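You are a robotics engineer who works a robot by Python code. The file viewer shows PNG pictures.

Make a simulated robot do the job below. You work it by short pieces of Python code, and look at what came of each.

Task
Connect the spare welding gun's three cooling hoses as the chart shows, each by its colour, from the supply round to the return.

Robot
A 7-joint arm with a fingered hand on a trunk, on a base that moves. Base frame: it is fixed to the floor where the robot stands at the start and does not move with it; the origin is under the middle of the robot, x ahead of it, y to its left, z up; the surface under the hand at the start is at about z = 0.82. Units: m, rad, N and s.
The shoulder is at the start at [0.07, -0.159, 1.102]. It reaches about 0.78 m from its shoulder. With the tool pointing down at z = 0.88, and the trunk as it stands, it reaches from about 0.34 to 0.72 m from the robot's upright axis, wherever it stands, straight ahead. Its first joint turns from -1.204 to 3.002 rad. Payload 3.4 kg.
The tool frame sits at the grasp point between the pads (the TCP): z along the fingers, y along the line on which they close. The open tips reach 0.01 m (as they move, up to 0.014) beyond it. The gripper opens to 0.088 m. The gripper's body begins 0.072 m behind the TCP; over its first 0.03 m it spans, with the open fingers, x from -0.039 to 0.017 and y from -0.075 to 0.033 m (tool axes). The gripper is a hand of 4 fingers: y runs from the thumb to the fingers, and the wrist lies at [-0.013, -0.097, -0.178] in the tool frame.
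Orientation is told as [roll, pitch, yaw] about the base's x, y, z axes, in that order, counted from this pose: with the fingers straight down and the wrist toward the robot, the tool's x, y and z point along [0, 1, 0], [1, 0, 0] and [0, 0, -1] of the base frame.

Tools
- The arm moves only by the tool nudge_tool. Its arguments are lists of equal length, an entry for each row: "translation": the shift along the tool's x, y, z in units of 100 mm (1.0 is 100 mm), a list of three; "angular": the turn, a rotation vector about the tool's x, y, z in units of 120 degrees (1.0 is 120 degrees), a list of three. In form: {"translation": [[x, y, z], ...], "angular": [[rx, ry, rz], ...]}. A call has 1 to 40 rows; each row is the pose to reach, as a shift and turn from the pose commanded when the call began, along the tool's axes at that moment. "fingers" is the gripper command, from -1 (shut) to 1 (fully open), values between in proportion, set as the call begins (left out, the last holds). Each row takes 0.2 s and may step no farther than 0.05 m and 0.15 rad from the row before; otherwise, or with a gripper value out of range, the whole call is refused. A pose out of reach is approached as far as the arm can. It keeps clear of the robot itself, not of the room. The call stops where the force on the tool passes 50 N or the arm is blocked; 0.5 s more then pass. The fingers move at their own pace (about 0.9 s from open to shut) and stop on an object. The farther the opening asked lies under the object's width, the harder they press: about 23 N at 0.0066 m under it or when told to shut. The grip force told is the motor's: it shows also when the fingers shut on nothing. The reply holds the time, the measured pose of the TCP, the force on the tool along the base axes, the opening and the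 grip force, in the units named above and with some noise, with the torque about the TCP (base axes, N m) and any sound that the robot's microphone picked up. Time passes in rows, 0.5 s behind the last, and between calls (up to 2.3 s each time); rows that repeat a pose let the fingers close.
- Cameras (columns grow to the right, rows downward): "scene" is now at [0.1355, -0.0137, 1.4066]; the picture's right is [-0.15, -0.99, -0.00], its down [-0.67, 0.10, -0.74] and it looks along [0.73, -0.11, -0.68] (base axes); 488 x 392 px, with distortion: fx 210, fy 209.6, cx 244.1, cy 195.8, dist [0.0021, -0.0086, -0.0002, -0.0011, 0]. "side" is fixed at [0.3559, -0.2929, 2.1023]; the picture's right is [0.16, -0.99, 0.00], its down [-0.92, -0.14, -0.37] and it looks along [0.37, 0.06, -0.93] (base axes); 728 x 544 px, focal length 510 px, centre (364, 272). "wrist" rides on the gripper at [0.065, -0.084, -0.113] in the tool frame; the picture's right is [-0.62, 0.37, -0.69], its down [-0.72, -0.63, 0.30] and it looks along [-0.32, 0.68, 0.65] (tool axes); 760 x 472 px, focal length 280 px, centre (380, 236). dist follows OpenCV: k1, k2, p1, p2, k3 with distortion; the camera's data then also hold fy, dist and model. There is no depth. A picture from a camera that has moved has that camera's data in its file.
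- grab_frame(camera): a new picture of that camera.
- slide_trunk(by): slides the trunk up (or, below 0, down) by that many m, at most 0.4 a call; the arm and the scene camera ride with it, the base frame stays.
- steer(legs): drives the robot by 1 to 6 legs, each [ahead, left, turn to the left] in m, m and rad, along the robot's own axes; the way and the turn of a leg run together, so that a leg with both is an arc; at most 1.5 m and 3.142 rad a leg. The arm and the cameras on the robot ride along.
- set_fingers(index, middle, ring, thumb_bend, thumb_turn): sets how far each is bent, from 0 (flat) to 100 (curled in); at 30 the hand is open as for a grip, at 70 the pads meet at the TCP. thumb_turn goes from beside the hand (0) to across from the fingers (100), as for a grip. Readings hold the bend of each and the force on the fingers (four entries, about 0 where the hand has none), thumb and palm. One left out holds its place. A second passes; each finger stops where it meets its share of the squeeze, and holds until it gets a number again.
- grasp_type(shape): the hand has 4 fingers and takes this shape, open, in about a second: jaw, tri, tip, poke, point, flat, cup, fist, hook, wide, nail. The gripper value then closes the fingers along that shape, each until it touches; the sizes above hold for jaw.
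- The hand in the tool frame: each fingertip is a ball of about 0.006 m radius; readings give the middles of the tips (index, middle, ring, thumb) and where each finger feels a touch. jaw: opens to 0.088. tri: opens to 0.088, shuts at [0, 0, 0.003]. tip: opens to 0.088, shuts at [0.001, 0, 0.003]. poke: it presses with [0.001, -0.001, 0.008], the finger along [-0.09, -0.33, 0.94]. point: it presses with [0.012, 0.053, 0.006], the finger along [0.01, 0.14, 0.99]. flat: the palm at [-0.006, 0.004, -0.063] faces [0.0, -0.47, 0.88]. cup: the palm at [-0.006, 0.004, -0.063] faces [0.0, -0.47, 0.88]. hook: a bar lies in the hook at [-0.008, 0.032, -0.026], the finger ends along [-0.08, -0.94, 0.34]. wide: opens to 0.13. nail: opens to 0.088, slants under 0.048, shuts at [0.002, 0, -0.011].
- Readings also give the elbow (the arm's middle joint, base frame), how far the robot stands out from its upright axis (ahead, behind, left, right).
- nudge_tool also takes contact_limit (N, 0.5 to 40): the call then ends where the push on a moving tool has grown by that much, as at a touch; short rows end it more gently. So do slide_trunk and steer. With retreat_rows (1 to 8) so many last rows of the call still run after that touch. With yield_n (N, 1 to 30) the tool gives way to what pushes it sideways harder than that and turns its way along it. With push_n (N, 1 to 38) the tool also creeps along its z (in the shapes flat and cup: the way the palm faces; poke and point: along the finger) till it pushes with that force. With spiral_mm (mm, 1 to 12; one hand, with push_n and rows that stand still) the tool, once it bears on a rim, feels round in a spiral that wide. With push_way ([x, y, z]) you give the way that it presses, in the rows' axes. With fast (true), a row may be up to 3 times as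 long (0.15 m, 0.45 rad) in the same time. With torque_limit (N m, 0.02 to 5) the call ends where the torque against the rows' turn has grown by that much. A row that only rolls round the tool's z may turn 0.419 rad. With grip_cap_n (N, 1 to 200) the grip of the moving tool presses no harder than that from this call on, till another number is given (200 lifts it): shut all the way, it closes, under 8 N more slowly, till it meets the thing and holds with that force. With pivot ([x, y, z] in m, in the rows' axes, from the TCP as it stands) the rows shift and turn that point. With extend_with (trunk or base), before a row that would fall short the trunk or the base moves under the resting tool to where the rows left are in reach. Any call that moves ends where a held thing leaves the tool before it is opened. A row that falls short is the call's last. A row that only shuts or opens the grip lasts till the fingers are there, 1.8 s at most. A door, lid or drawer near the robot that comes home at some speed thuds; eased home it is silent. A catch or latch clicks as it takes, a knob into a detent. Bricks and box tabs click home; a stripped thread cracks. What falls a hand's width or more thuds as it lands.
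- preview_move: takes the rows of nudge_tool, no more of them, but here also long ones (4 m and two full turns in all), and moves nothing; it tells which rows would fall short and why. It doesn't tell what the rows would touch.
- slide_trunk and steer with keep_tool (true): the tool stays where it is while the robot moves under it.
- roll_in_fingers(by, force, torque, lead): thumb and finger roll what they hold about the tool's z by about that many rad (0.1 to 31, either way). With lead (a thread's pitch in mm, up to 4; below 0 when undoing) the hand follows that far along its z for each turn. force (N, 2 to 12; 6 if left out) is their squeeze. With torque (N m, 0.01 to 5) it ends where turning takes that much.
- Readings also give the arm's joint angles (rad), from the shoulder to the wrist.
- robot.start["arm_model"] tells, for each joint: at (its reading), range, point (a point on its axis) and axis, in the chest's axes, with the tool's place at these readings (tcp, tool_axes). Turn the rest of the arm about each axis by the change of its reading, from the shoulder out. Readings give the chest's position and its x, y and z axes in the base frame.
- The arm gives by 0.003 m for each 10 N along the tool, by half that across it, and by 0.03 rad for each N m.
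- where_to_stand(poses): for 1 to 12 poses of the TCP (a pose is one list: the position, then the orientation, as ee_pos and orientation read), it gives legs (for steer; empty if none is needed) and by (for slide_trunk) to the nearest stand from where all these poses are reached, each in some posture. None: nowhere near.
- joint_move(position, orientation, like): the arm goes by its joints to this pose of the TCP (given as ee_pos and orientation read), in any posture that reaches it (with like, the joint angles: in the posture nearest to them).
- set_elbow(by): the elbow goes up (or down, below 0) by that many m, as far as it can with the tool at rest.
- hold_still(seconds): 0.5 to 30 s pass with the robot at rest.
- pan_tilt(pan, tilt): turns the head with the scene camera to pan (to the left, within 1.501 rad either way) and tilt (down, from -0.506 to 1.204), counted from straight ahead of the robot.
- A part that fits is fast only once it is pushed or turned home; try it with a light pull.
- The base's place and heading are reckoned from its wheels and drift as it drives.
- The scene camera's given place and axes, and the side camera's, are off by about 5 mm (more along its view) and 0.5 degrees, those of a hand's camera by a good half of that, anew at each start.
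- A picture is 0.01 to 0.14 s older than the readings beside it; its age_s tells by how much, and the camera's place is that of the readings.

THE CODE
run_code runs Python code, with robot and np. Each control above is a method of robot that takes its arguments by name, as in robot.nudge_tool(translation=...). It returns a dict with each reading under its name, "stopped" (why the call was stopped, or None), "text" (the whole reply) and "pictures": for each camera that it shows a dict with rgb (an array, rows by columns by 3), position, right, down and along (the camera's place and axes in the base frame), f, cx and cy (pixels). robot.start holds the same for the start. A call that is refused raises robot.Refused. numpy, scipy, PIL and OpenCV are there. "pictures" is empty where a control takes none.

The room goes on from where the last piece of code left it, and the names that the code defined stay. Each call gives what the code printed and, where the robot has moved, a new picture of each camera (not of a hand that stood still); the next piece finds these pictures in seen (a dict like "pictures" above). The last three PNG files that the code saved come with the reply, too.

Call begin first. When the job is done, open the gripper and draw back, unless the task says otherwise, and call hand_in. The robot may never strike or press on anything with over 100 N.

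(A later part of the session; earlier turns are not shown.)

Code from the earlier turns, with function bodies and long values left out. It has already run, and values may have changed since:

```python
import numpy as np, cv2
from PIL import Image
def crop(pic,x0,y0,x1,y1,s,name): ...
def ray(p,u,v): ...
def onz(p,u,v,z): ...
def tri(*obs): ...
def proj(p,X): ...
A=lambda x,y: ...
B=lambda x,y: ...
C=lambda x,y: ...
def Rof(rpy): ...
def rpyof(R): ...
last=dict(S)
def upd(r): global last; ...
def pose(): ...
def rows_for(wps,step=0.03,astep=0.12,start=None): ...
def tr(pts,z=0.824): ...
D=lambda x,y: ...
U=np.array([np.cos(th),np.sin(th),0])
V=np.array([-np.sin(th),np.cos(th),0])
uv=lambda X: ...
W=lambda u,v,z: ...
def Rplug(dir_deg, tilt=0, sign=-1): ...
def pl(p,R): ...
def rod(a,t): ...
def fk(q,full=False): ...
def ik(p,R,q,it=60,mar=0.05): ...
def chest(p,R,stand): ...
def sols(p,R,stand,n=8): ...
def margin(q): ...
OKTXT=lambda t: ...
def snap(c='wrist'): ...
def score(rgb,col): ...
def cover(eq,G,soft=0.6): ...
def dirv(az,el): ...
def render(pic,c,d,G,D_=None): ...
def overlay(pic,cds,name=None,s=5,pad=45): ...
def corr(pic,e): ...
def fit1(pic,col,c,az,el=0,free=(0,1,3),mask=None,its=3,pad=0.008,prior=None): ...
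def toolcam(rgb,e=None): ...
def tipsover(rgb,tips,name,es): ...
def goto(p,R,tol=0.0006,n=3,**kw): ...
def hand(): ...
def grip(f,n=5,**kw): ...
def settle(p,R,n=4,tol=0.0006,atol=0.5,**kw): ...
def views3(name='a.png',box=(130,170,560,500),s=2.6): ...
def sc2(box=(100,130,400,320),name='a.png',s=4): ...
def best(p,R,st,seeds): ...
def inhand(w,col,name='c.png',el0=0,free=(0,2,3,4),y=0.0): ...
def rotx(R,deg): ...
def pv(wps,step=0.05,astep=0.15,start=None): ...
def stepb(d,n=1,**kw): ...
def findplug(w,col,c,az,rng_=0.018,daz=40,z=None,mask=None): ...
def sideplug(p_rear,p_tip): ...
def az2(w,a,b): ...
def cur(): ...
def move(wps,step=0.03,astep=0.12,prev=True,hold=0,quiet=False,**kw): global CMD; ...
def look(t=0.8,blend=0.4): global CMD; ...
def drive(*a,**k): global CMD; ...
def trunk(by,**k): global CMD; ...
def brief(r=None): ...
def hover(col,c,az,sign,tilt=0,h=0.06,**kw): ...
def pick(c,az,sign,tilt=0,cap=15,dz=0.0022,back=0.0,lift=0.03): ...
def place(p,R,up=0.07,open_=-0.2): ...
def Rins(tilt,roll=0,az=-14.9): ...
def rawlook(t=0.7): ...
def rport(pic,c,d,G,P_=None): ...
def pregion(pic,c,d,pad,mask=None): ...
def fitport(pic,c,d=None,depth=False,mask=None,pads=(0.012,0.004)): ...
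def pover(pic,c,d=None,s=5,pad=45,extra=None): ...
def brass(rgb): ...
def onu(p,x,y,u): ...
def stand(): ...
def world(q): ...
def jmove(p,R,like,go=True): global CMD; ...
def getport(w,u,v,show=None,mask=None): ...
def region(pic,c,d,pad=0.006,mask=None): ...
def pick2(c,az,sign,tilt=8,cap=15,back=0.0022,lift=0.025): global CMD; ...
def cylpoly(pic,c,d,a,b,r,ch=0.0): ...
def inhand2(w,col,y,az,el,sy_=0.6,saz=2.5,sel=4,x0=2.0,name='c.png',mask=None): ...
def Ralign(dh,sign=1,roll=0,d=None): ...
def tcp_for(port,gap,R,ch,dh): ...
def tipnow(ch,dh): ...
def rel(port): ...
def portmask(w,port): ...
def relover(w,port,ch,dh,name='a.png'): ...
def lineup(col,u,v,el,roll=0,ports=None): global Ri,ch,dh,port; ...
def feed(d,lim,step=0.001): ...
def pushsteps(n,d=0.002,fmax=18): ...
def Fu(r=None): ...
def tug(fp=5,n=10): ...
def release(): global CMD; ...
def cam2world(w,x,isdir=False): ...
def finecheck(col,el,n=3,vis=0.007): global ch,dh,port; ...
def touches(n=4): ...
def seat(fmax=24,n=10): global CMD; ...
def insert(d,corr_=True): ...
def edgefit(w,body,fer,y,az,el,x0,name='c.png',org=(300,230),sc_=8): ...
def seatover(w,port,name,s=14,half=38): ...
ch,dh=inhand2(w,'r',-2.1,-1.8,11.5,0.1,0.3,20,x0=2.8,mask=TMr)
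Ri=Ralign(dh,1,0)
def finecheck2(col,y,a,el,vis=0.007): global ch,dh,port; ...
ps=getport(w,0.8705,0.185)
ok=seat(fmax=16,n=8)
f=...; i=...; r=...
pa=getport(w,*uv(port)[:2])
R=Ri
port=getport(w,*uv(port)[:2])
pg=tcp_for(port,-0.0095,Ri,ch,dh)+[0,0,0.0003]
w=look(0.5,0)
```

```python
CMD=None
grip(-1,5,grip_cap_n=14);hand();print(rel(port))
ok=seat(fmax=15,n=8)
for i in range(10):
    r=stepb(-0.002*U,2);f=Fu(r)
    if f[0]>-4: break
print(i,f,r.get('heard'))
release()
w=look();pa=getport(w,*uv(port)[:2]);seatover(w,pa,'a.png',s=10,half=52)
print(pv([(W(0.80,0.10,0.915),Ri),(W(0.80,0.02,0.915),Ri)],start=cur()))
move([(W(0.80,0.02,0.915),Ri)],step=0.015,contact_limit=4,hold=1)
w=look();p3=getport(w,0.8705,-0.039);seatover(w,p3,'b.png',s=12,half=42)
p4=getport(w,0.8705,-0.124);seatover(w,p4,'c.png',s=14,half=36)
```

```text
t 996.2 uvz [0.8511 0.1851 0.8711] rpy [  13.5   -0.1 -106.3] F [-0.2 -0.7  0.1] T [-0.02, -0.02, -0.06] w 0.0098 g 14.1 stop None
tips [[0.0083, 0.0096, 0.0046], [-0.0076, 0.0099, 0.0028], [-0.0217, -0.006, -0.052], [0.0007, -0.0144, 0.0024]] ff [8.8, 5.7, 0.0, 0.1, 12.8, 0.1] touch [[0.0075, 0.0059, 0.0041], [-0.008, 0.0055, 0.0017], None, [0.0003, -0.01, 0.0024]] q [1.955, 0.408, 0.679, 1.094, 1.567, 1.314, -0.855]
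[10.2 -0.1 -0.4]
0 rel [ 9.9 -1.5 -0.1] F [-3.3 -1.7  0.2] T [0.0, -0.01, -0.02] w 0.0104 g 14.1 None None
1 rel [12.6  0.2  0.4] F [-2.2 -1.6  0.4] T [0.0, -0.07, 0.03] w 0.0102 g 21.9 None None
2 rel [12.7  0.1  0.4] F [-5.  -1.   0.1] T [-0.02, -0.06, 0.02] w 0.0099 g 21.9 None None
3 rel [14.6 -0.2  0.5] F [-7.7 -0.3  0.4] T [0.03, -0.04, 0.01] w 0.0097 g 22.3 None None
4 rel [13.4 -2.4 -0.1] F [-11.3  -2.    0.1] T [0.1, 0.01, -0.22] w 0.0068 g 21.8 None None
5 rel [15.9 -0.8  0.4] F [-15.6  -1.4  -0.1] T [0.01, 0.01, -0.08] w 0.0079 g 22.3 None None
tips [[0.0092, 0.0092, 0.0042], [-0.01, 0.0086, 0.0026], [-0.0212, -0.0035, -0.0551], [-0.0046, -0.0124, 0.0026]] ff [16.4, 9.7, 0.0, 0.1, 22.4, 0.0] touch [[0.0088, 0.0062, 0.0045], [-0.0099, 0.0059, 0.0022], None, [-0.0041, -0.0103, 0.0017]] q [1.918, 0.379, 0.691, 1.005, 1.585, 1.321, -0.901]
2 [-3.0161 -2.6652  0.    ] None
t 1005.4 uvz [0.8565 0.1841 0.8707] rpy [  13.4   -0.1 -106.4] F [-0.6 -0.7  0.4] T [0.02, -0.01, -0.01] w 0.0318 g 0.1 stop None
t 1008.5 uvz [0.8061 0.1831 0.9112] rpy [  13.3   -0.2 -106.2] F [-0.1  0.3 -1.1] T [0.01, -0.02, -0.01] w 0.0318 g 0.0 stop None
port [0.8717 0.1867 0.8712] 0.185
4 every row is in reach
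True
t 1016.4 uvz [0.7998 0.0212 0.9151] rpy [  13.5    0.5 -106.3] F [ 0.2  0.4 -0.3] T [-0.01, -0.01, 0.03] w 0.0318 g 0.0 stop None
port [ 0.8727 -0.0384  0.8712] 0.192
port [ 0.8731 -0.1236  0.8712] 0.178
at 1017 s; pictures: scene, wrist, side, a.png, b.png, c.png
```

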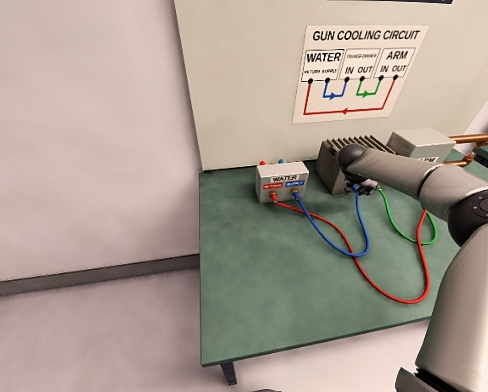

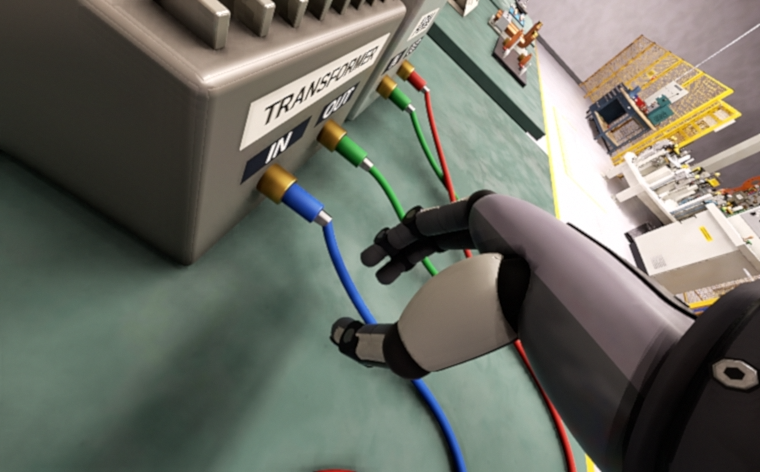

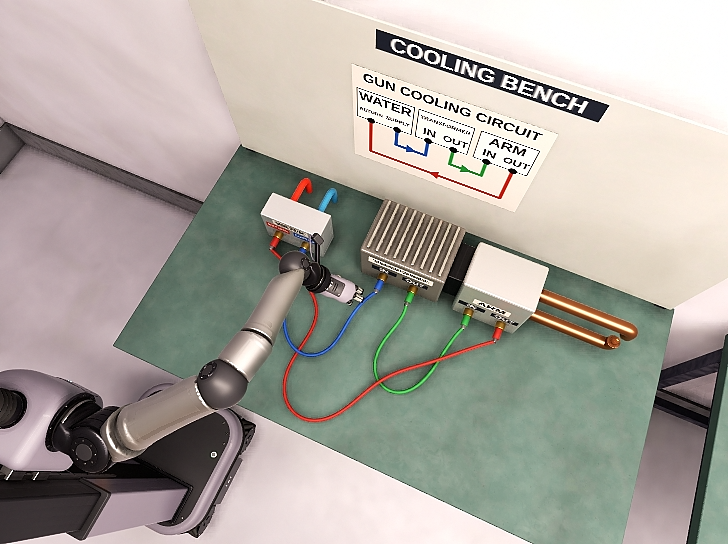

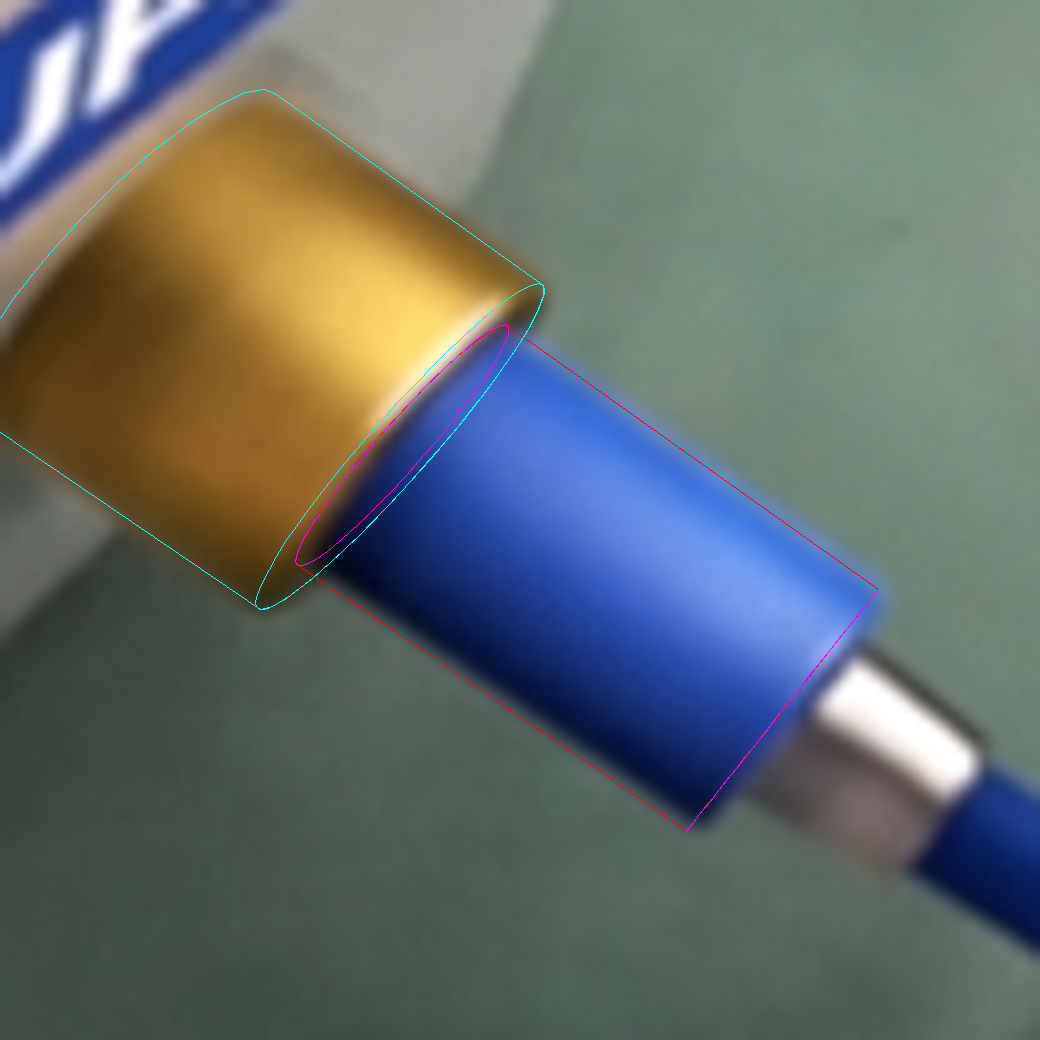

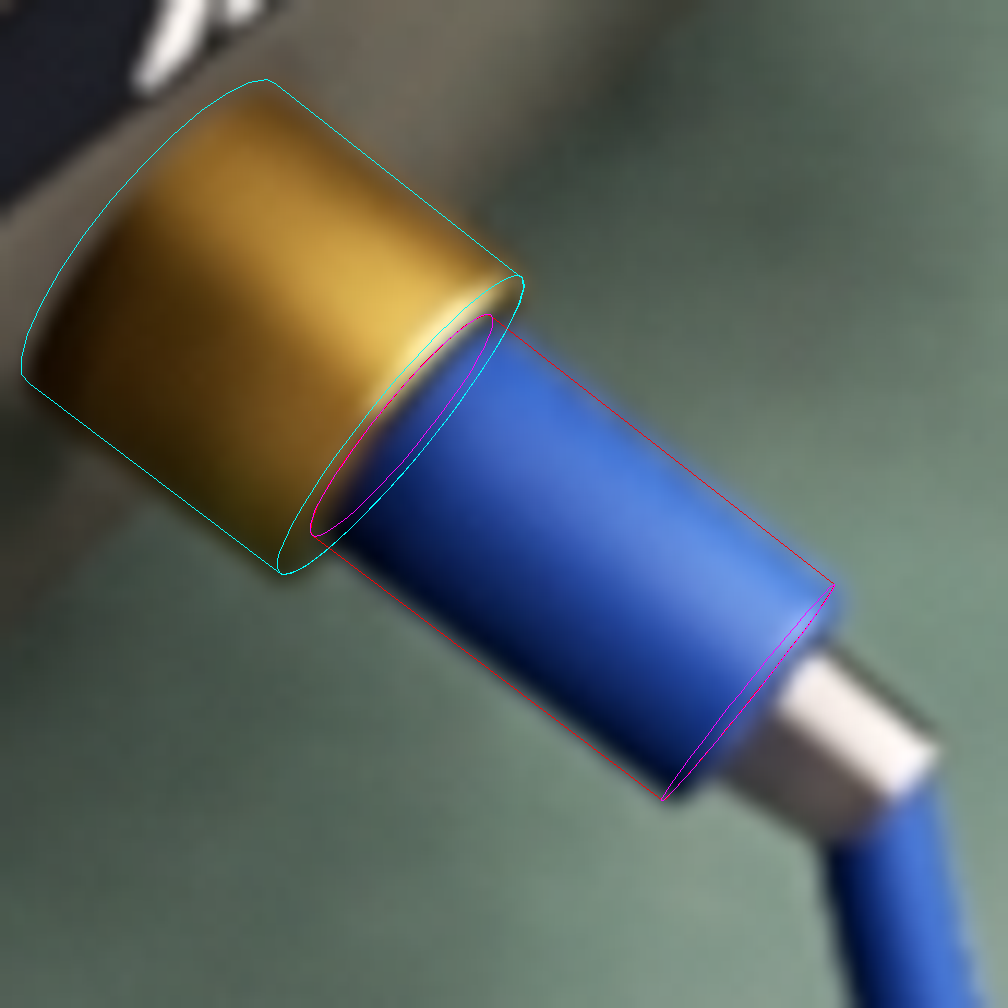

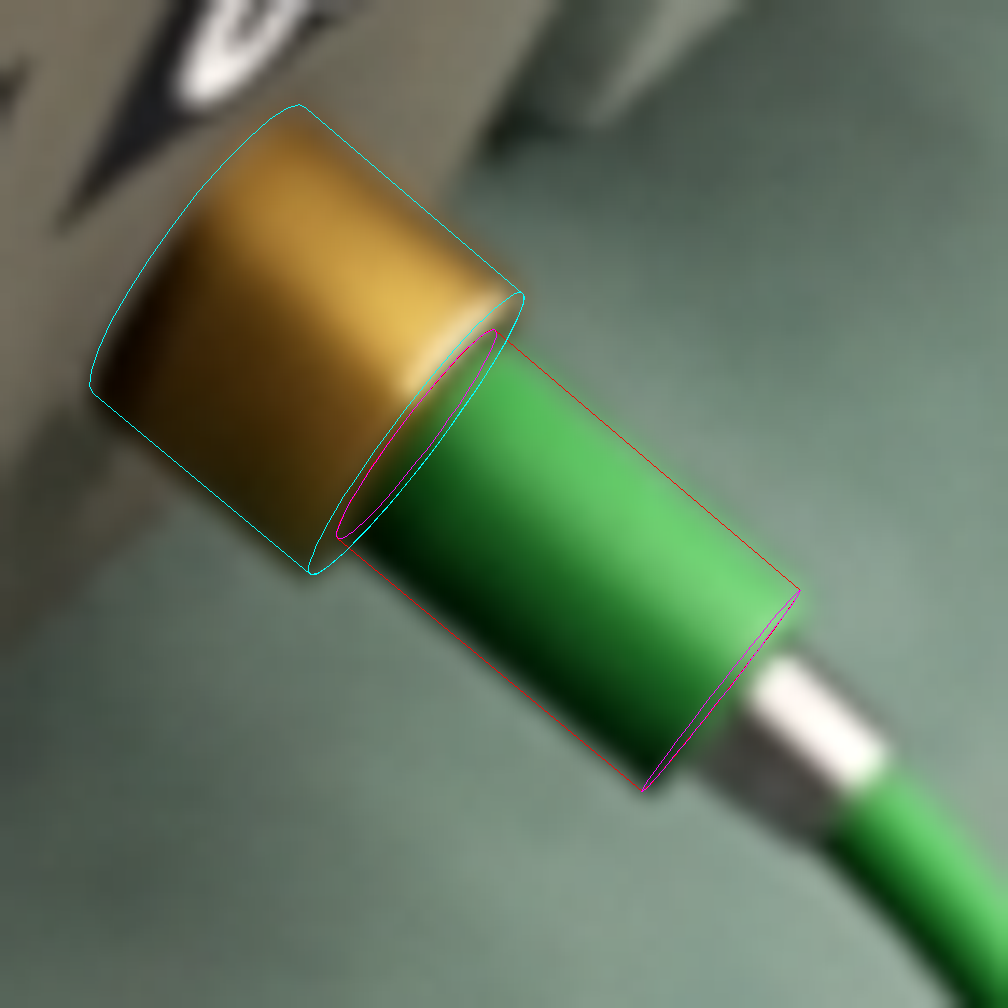

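```python
sd=snap('side')
pts=[(300,275),(316,305),(308,335),(295,357),(288,375),(285,392),(290,410),(312,421),(340,410),(375,383),(430,363)]
P=np.array([onz(sd,*q,0.825) for q in pts]);print(np.round([uv(q)[:2] for q in P],3))
P2=np.r_[[W(0.834,0.265,0.871)],P,[W(0.834,-0.36,0.871)]];print(np.round(np.cumsum(np.linalg.norm(np.diff(P2,axis=0),axis=1)),3))
hc=P[4];dd=P[3]-P[5];azh=np.degrees(np.arctan2(dd[1],dd[0]));print(uv(hc),azh)
R=Rplug(azh,3,1)
print(pv([(W(0.72,0.05,0.95),Ri),(hc+[0,0,0.07],R),(hc,R),(W(0.56,0.21,0.835),Rplug(-5,3,1))],start=cur()))
crop(sd,250,220,420,440,4,'a.png')
```

```text
[[ 0.809  0.17 ]
 [ 0.75   0.093]
 [ 0.669  0.076]
 [ 0.604  0.081]
 [ 0.557  0.077]
 [ 0.516  0.065]
 [ 0.483  0.034]
 [ 0.481 -0.027]
 [ 0.532 -0.078]
 [ 0.626 -0.13 ]
 [ 0.728 -0.237]]
[0.109 0.205 0.288 0.353 0.401 0.443 0.489 0.549 0.621 0.729 0.877 1.045]
[0.5566 0.0768 0.825 ] -4.110791787075498
11 every row is in reach
True
at 1017 s; pictures: scene, wrist, side, a.png
```

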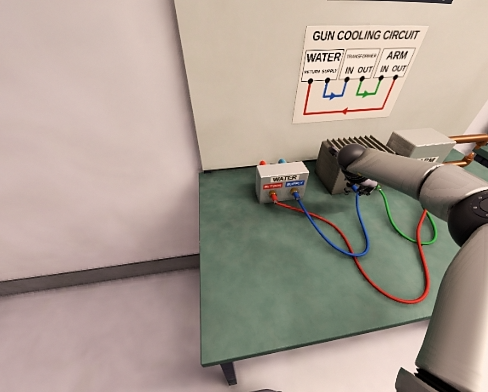

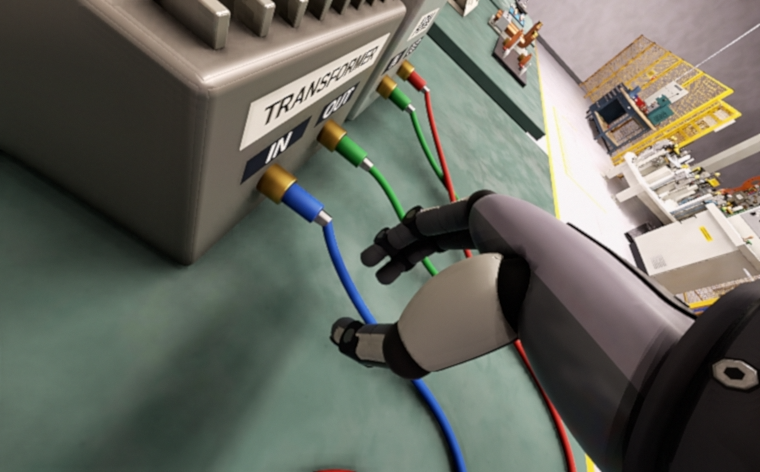

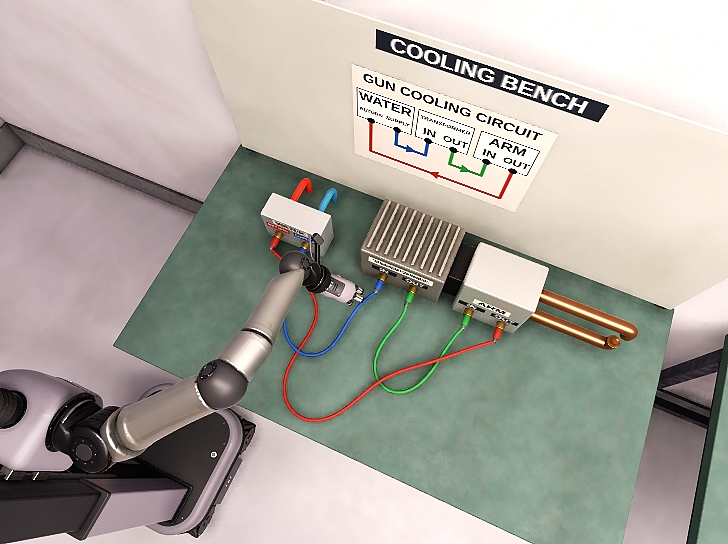

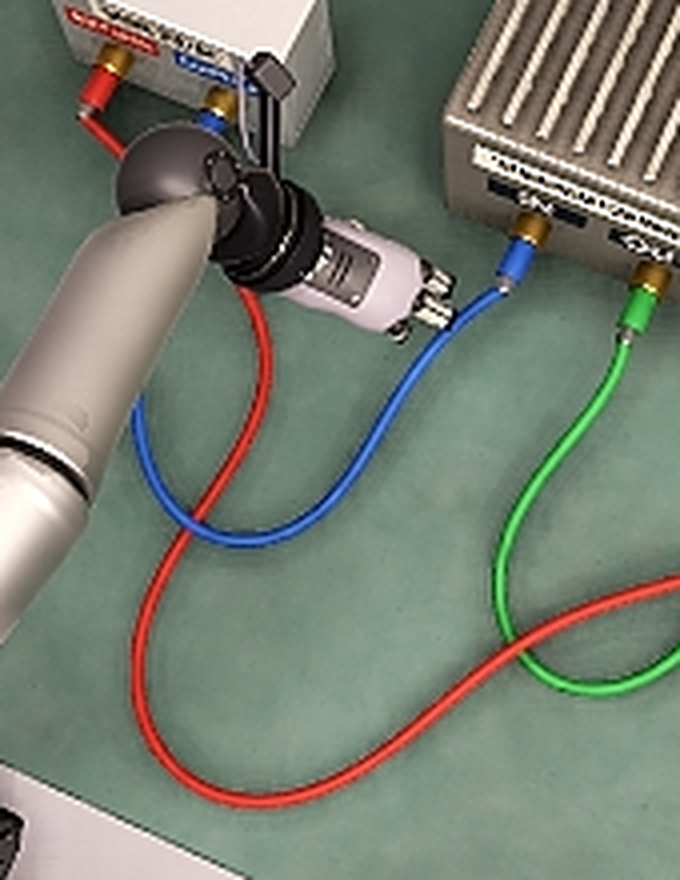

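```python
hc=W(0.55,0.08,0.825);R=Rplug(-5,0,1)
move([(W(0.72,0.05,0.95),Ri),(hc+[0,0,0.06],R)],step=0.02,hold=1,fingers=-0.1)
w=look()
q=proj(w,np.array([hc,hc+0.02*V,hc-0.02*V]));print(q)
im=w['rgb'].copy()
for a in q: cv2.circle(im,(int(a[0]),int(a[1])),3,(255,255,0),1)
Image.fromarray(im).save('a.png')
```

```text
t 1021.2 uvz [0.5496 0.078  0.8852] rpy [  0.1   0.2 -94.9] F [-0.2  0.   0.5] T [-0.01, -0.02, 0.0] w 0.0393 g 0.0 stop None
[[305.3177 308.9496]
 [283.2595 331.4658]
 [324.1585 289.7176]]
at 1022 s; pictures: scene, wrist, side, a.png
```

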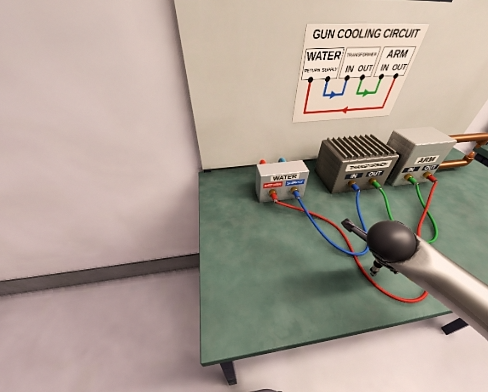

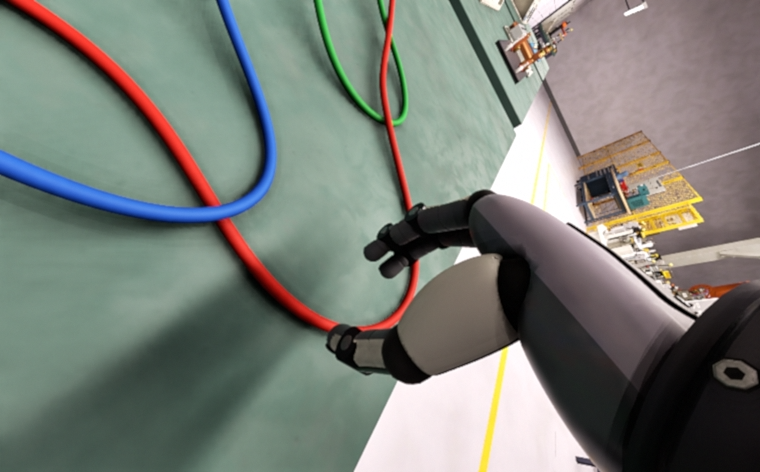

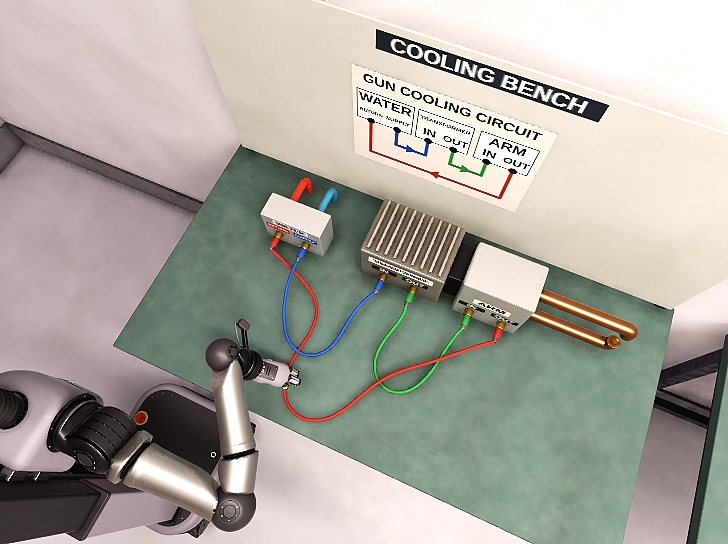

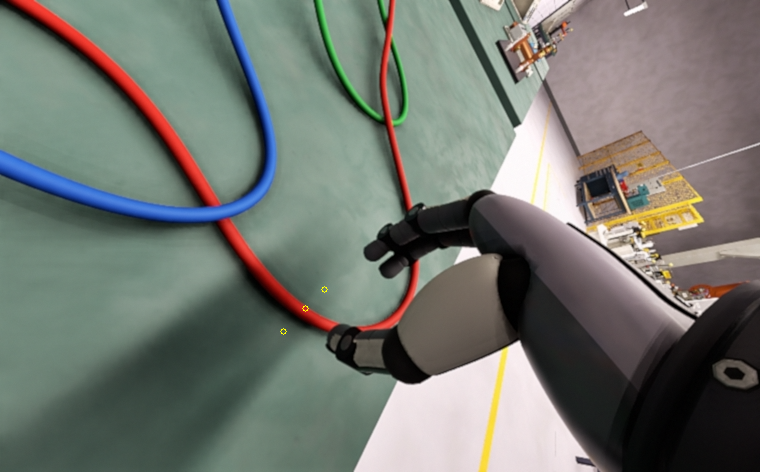

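```python
print('elbow',uv(np.array(last['elbow'])))
move([(W(0.55,0.08,0.845),R)],step=0.01,contact_limit=3,quiet=True)
r=move([(W(0.55,0.08,0.829),R)],step=0.0015,contact_limit=2)
p,_=pose();zz=max(p[2]+0.0012,0.8322);print(zz,'elbow',uv(np.array(last['elbow'])))
CMD=None
move([(W(0.55,0.08,zz),R)],prev=False,hold=1)
r=move([(W(0.535,0.17,zz),R)],step=0.008,contact_limit=3)
print('elbow',uv(np.array(last['elbow'])))
```

```text
elbow [0.2732 0.0208 1.0059]
t 1027.0 uvz [0.5508 0.0802 0.8315] rpy [  0.1   0.2 -94.9] F [ 0.3  0.8 -0.3] T [0.0, 0.01, 0.01] w 0.0398 g 0.0 stop stopped in row 11: the force on the tool changed by as much as was asked; the commanded pose now lies on the row's line, as far along as the tool got
0.8327 elbow [0.2713 0.0246 1.014 ]
t 1027.6 uvz [0.5503 0.081  0.8305] rpy [ -0.1  -0.3 -94.9] F [-0.2  0.1 -0.2] T [0.0, -0.03, -0.03] w 0.0398 g 0.0 stop None
t 1031.8 uvz [0.5351 0.1696 0.8318] rpy [ -0.1  -0.3 -94.9] F [ 0.5 -0.3  0.8] T [0.0, -0.02, 0.02] w 0.0397 g 0.1 stop None
elbow [0.3501 0.0309 1.0905]
at 1032 s; pictures: scene, wrist, side
```

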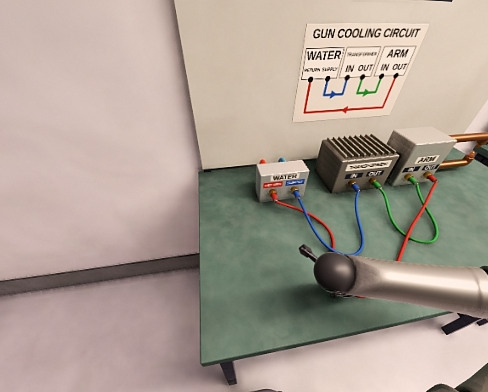

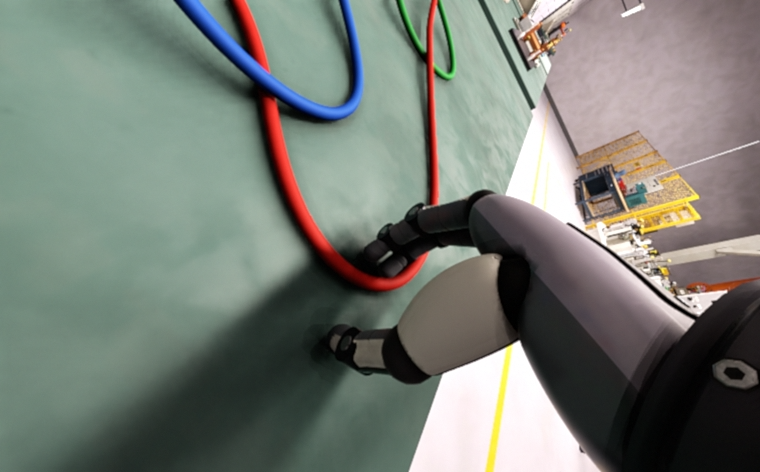

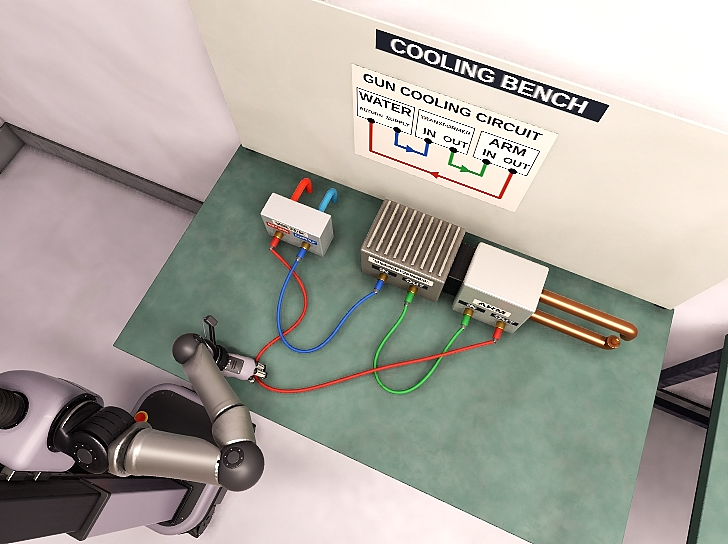

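```python
r=move([(W(0.515,0.245,zz),R)],step=0.005,contact_limit=2)
print('elbow',uv(np.array(last['elbow'])))
```

```text
PREVIEW: would fall short: row 3, 4, 5, 6, 7, 8, 9, 10, 11, 12, 13, 14, 15, 16 (row 3: joint 4 at its end (1 is at the shoulder); short by 0.006 m and 0.0 rad; the last pose is in reach with the trunk moved by 0.05 m; with extend_with the robot looks for a place from which the rows are in reach)
fingertips at the last pose, as now bent (base frame): [[0.565, 0.079, 0.828], [0.551, 0.08, 0.828], [0.54, 0.113, 0.878], [0.561, 0.131, 0.828]]
Traceback (most recent call last):
  File "code145", line 1, in <module>
    r=move([(W(0.515,0.245,zz),R)],step=0.005,contact_limit=2)
  File "code42", line 11, in move
    if not OKTXT(t): print('PREVIEW:',t);raise RuntimeError('falls short')
                                         ^^^^^^^^^^^^^^^^^^^^^^^^^^^^^^^^^
RuntimeError: falls short
at 1032 s; pictures: scene, wrist, side
```

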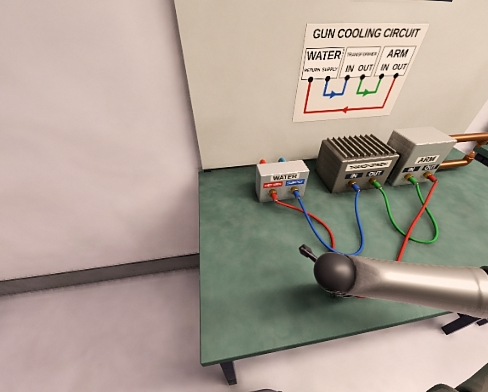

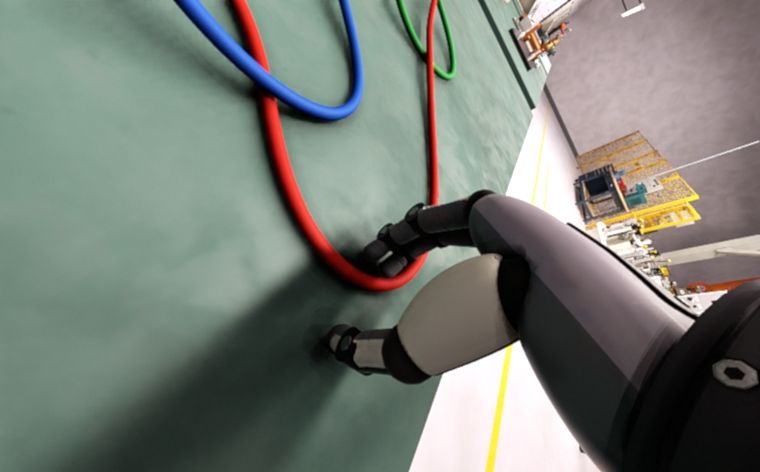

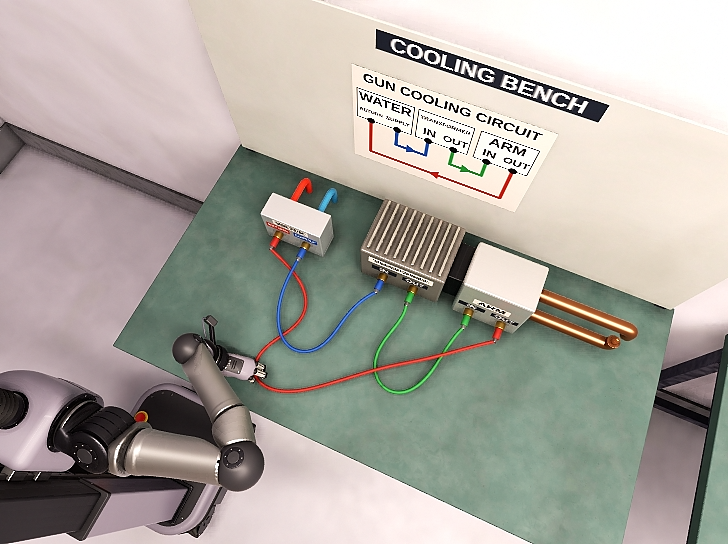

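```python
move([(W(0.54,0.16,0.834),R),(W(0.55,0.155,0.87),R)],step=0.008,hold=1,quiet=True)
CMD=None
r=upd(robot.steer(legs=[[-0.12,0,0]],keep_tool=True));brief(r);upd(robot.hold_still(seconds=0.5))
w=look();print(uv(pose()[0]),'elbow',uv(np.array(last['elbow'])))
print(pv([(W(0.545,0.155,0.832),R),(W(0.515,0.245,0.832),R)],start=cur()))
im=w['rgb'].copy()
for a in proj(w,np.array([W(0.545,0.155-0.026,0.825),W(0.545,0.155+0.026,0.825)])): cv2.circle(im,(int(a[0]),int(a[1])),3,(255,255,0),1)
Image.fromarray(im).save('a.png')
```

```text
t 1036.8 uvz [0.5478 0.1564 0.8671] rpy [ -0.1  -0.2 -94.8] F [-0.4 -0.1  0.2] T [-0.01, -0.02, 0.0] w 0.0402 g 0.0 stop None
[0.5475 0.1562 0.8673] elbow [0.3037 0.0768 1.1479]
3 every row is in reach
True
at 1038 s; pictures: scene, wrist, side, a.png
```

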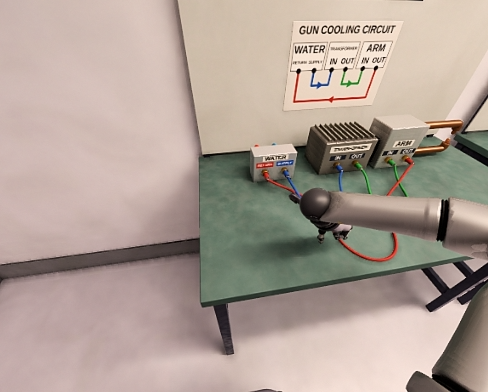

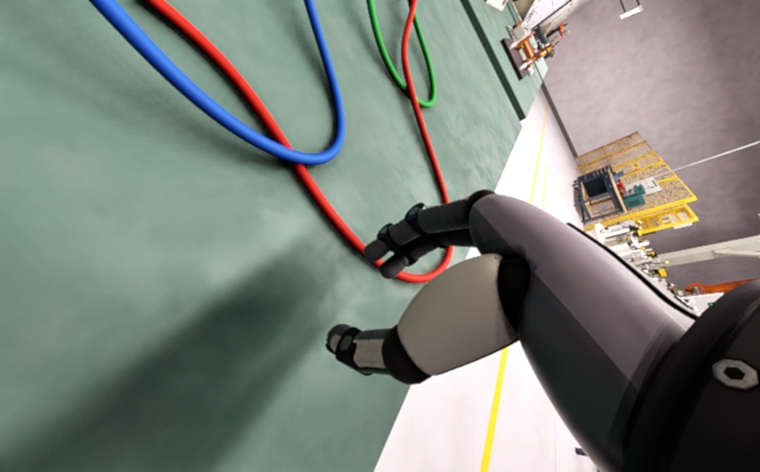

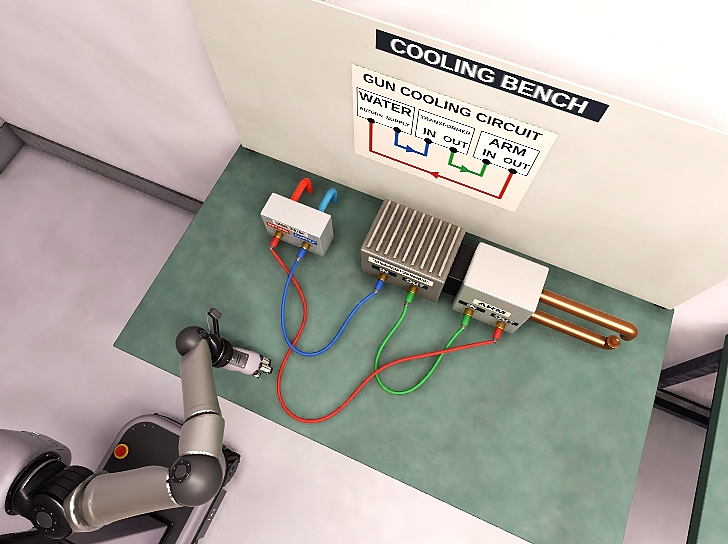

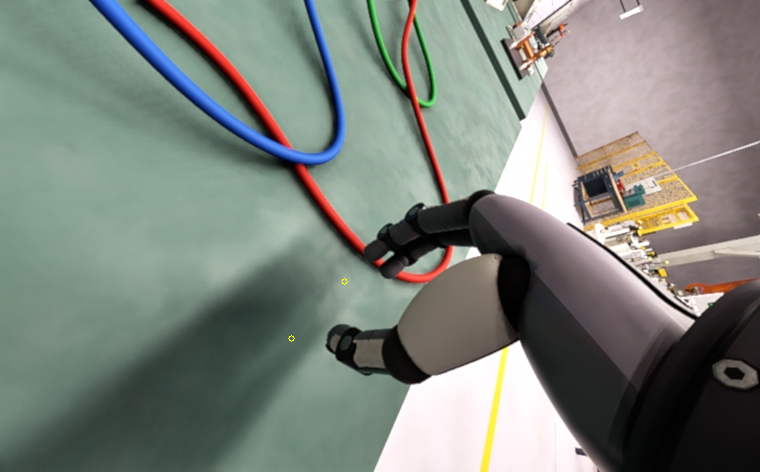

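```python
move([(W(0.56,0.16,1.03),R)],step=0.03,hold=2,fingers=1.0)
drive(-0.08,0.30)
upd(robot.pan_tilt(pan=-0.25,tilt=0.62));upd(robot.hold_still(seconds=3))
print(uv(pose()[0]),last['gripper_width'],last.get('heard'))
sd=snap('side');crop(sd,230,50,580,440,3,'a.png')
sc=snap('scene');crop(sc,100,20,400,280,4,'b.png')
```

```text
t 1040.5 uvz [0.5595 0.1603 1.0291] rpy [ -0.1  -0.2 -94.8] F [-0.3  0.2  0.5] T [-0.02, -0.03, -0.03] w 0.0823 g 0.1 stop None
robot [-0.0793  0.3025] -14.667719555349075 None
[0.3917 0.0035 1.0302] 0.0823 None
at 1047 s; pictures: scene, wrist, side, a.png, b.png
```

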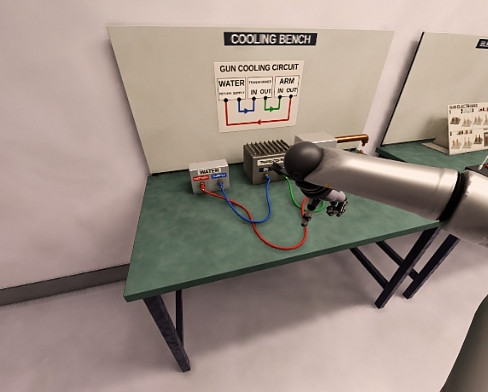

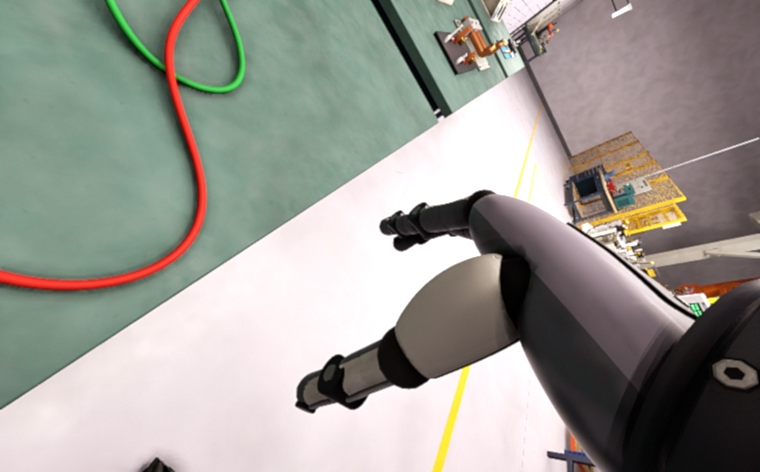

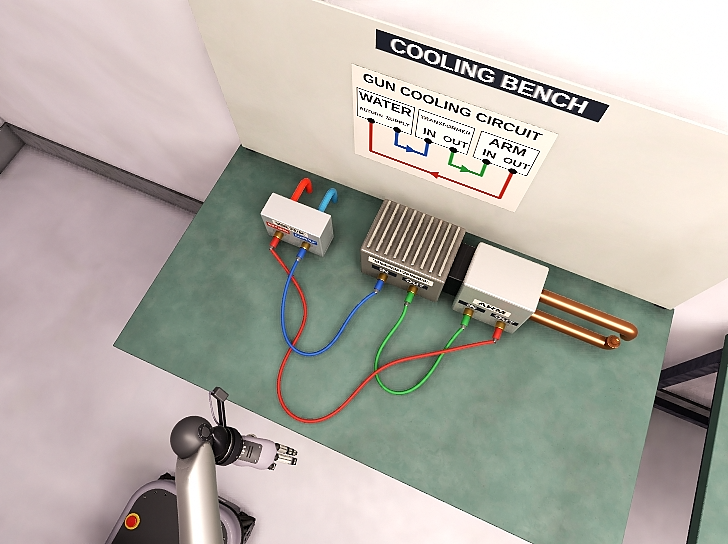

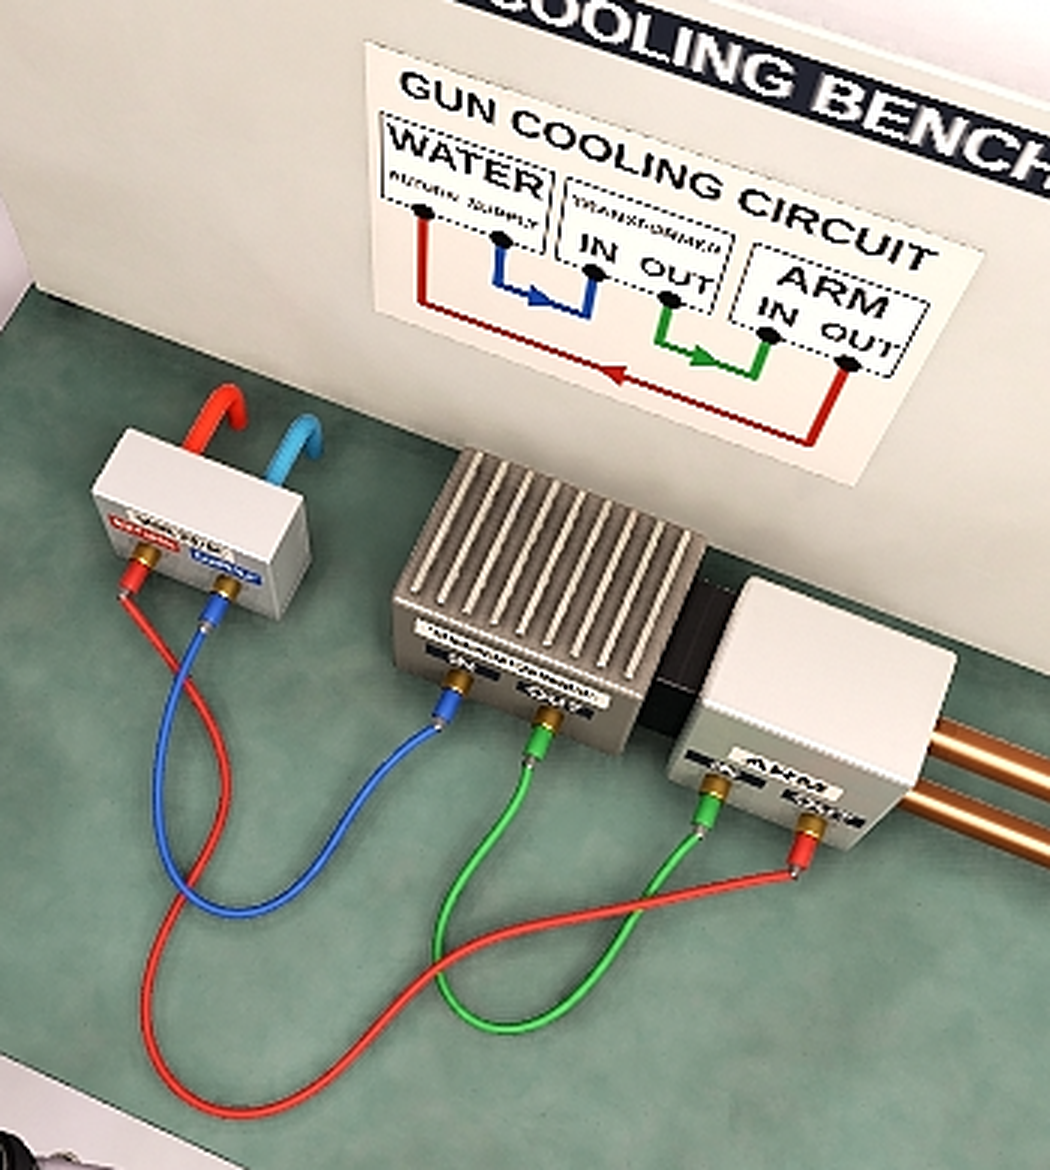

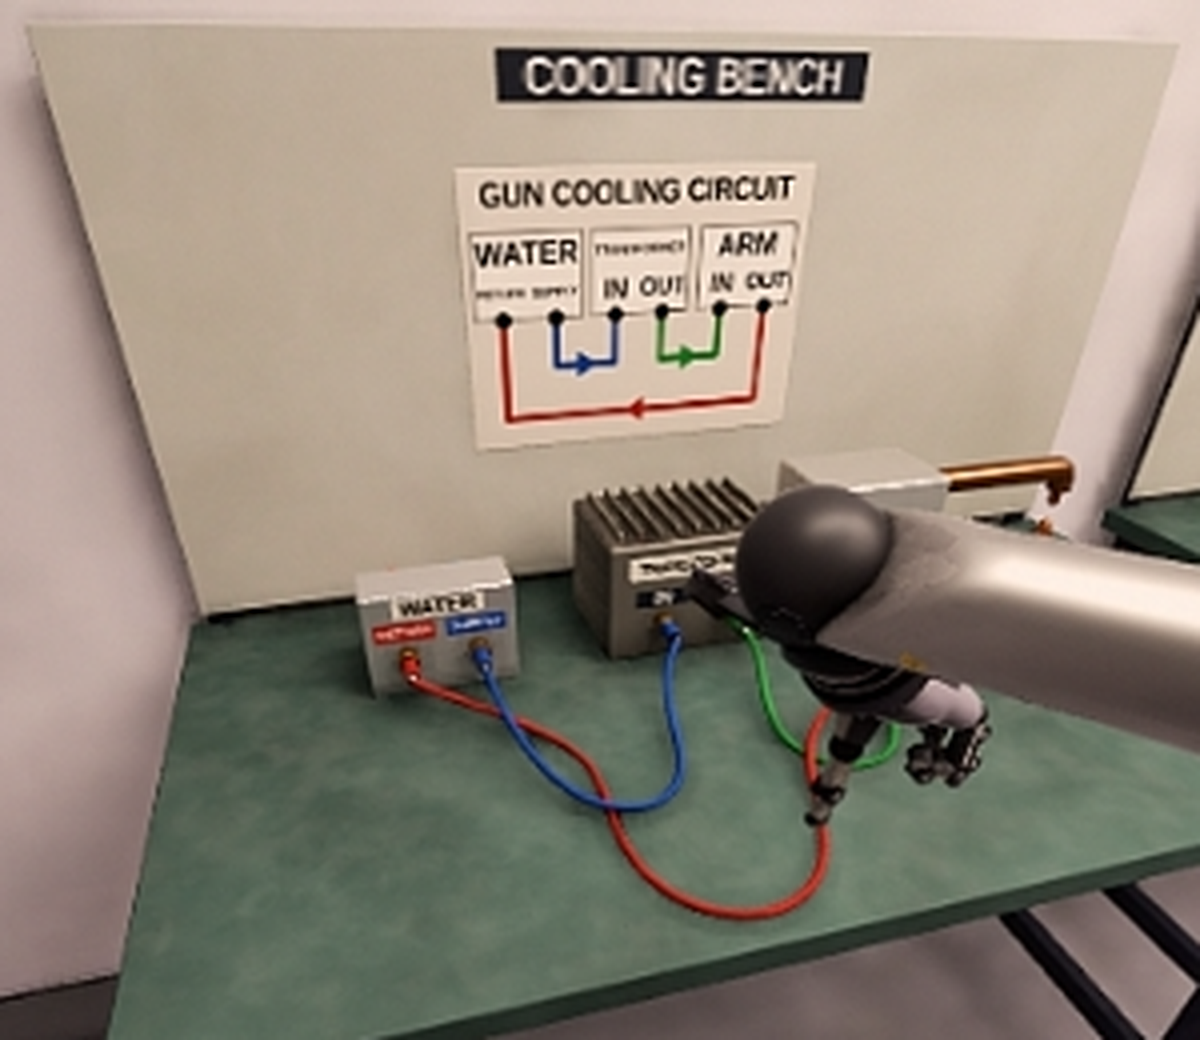

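Request:
hand_in()

```text
Handed in.
```

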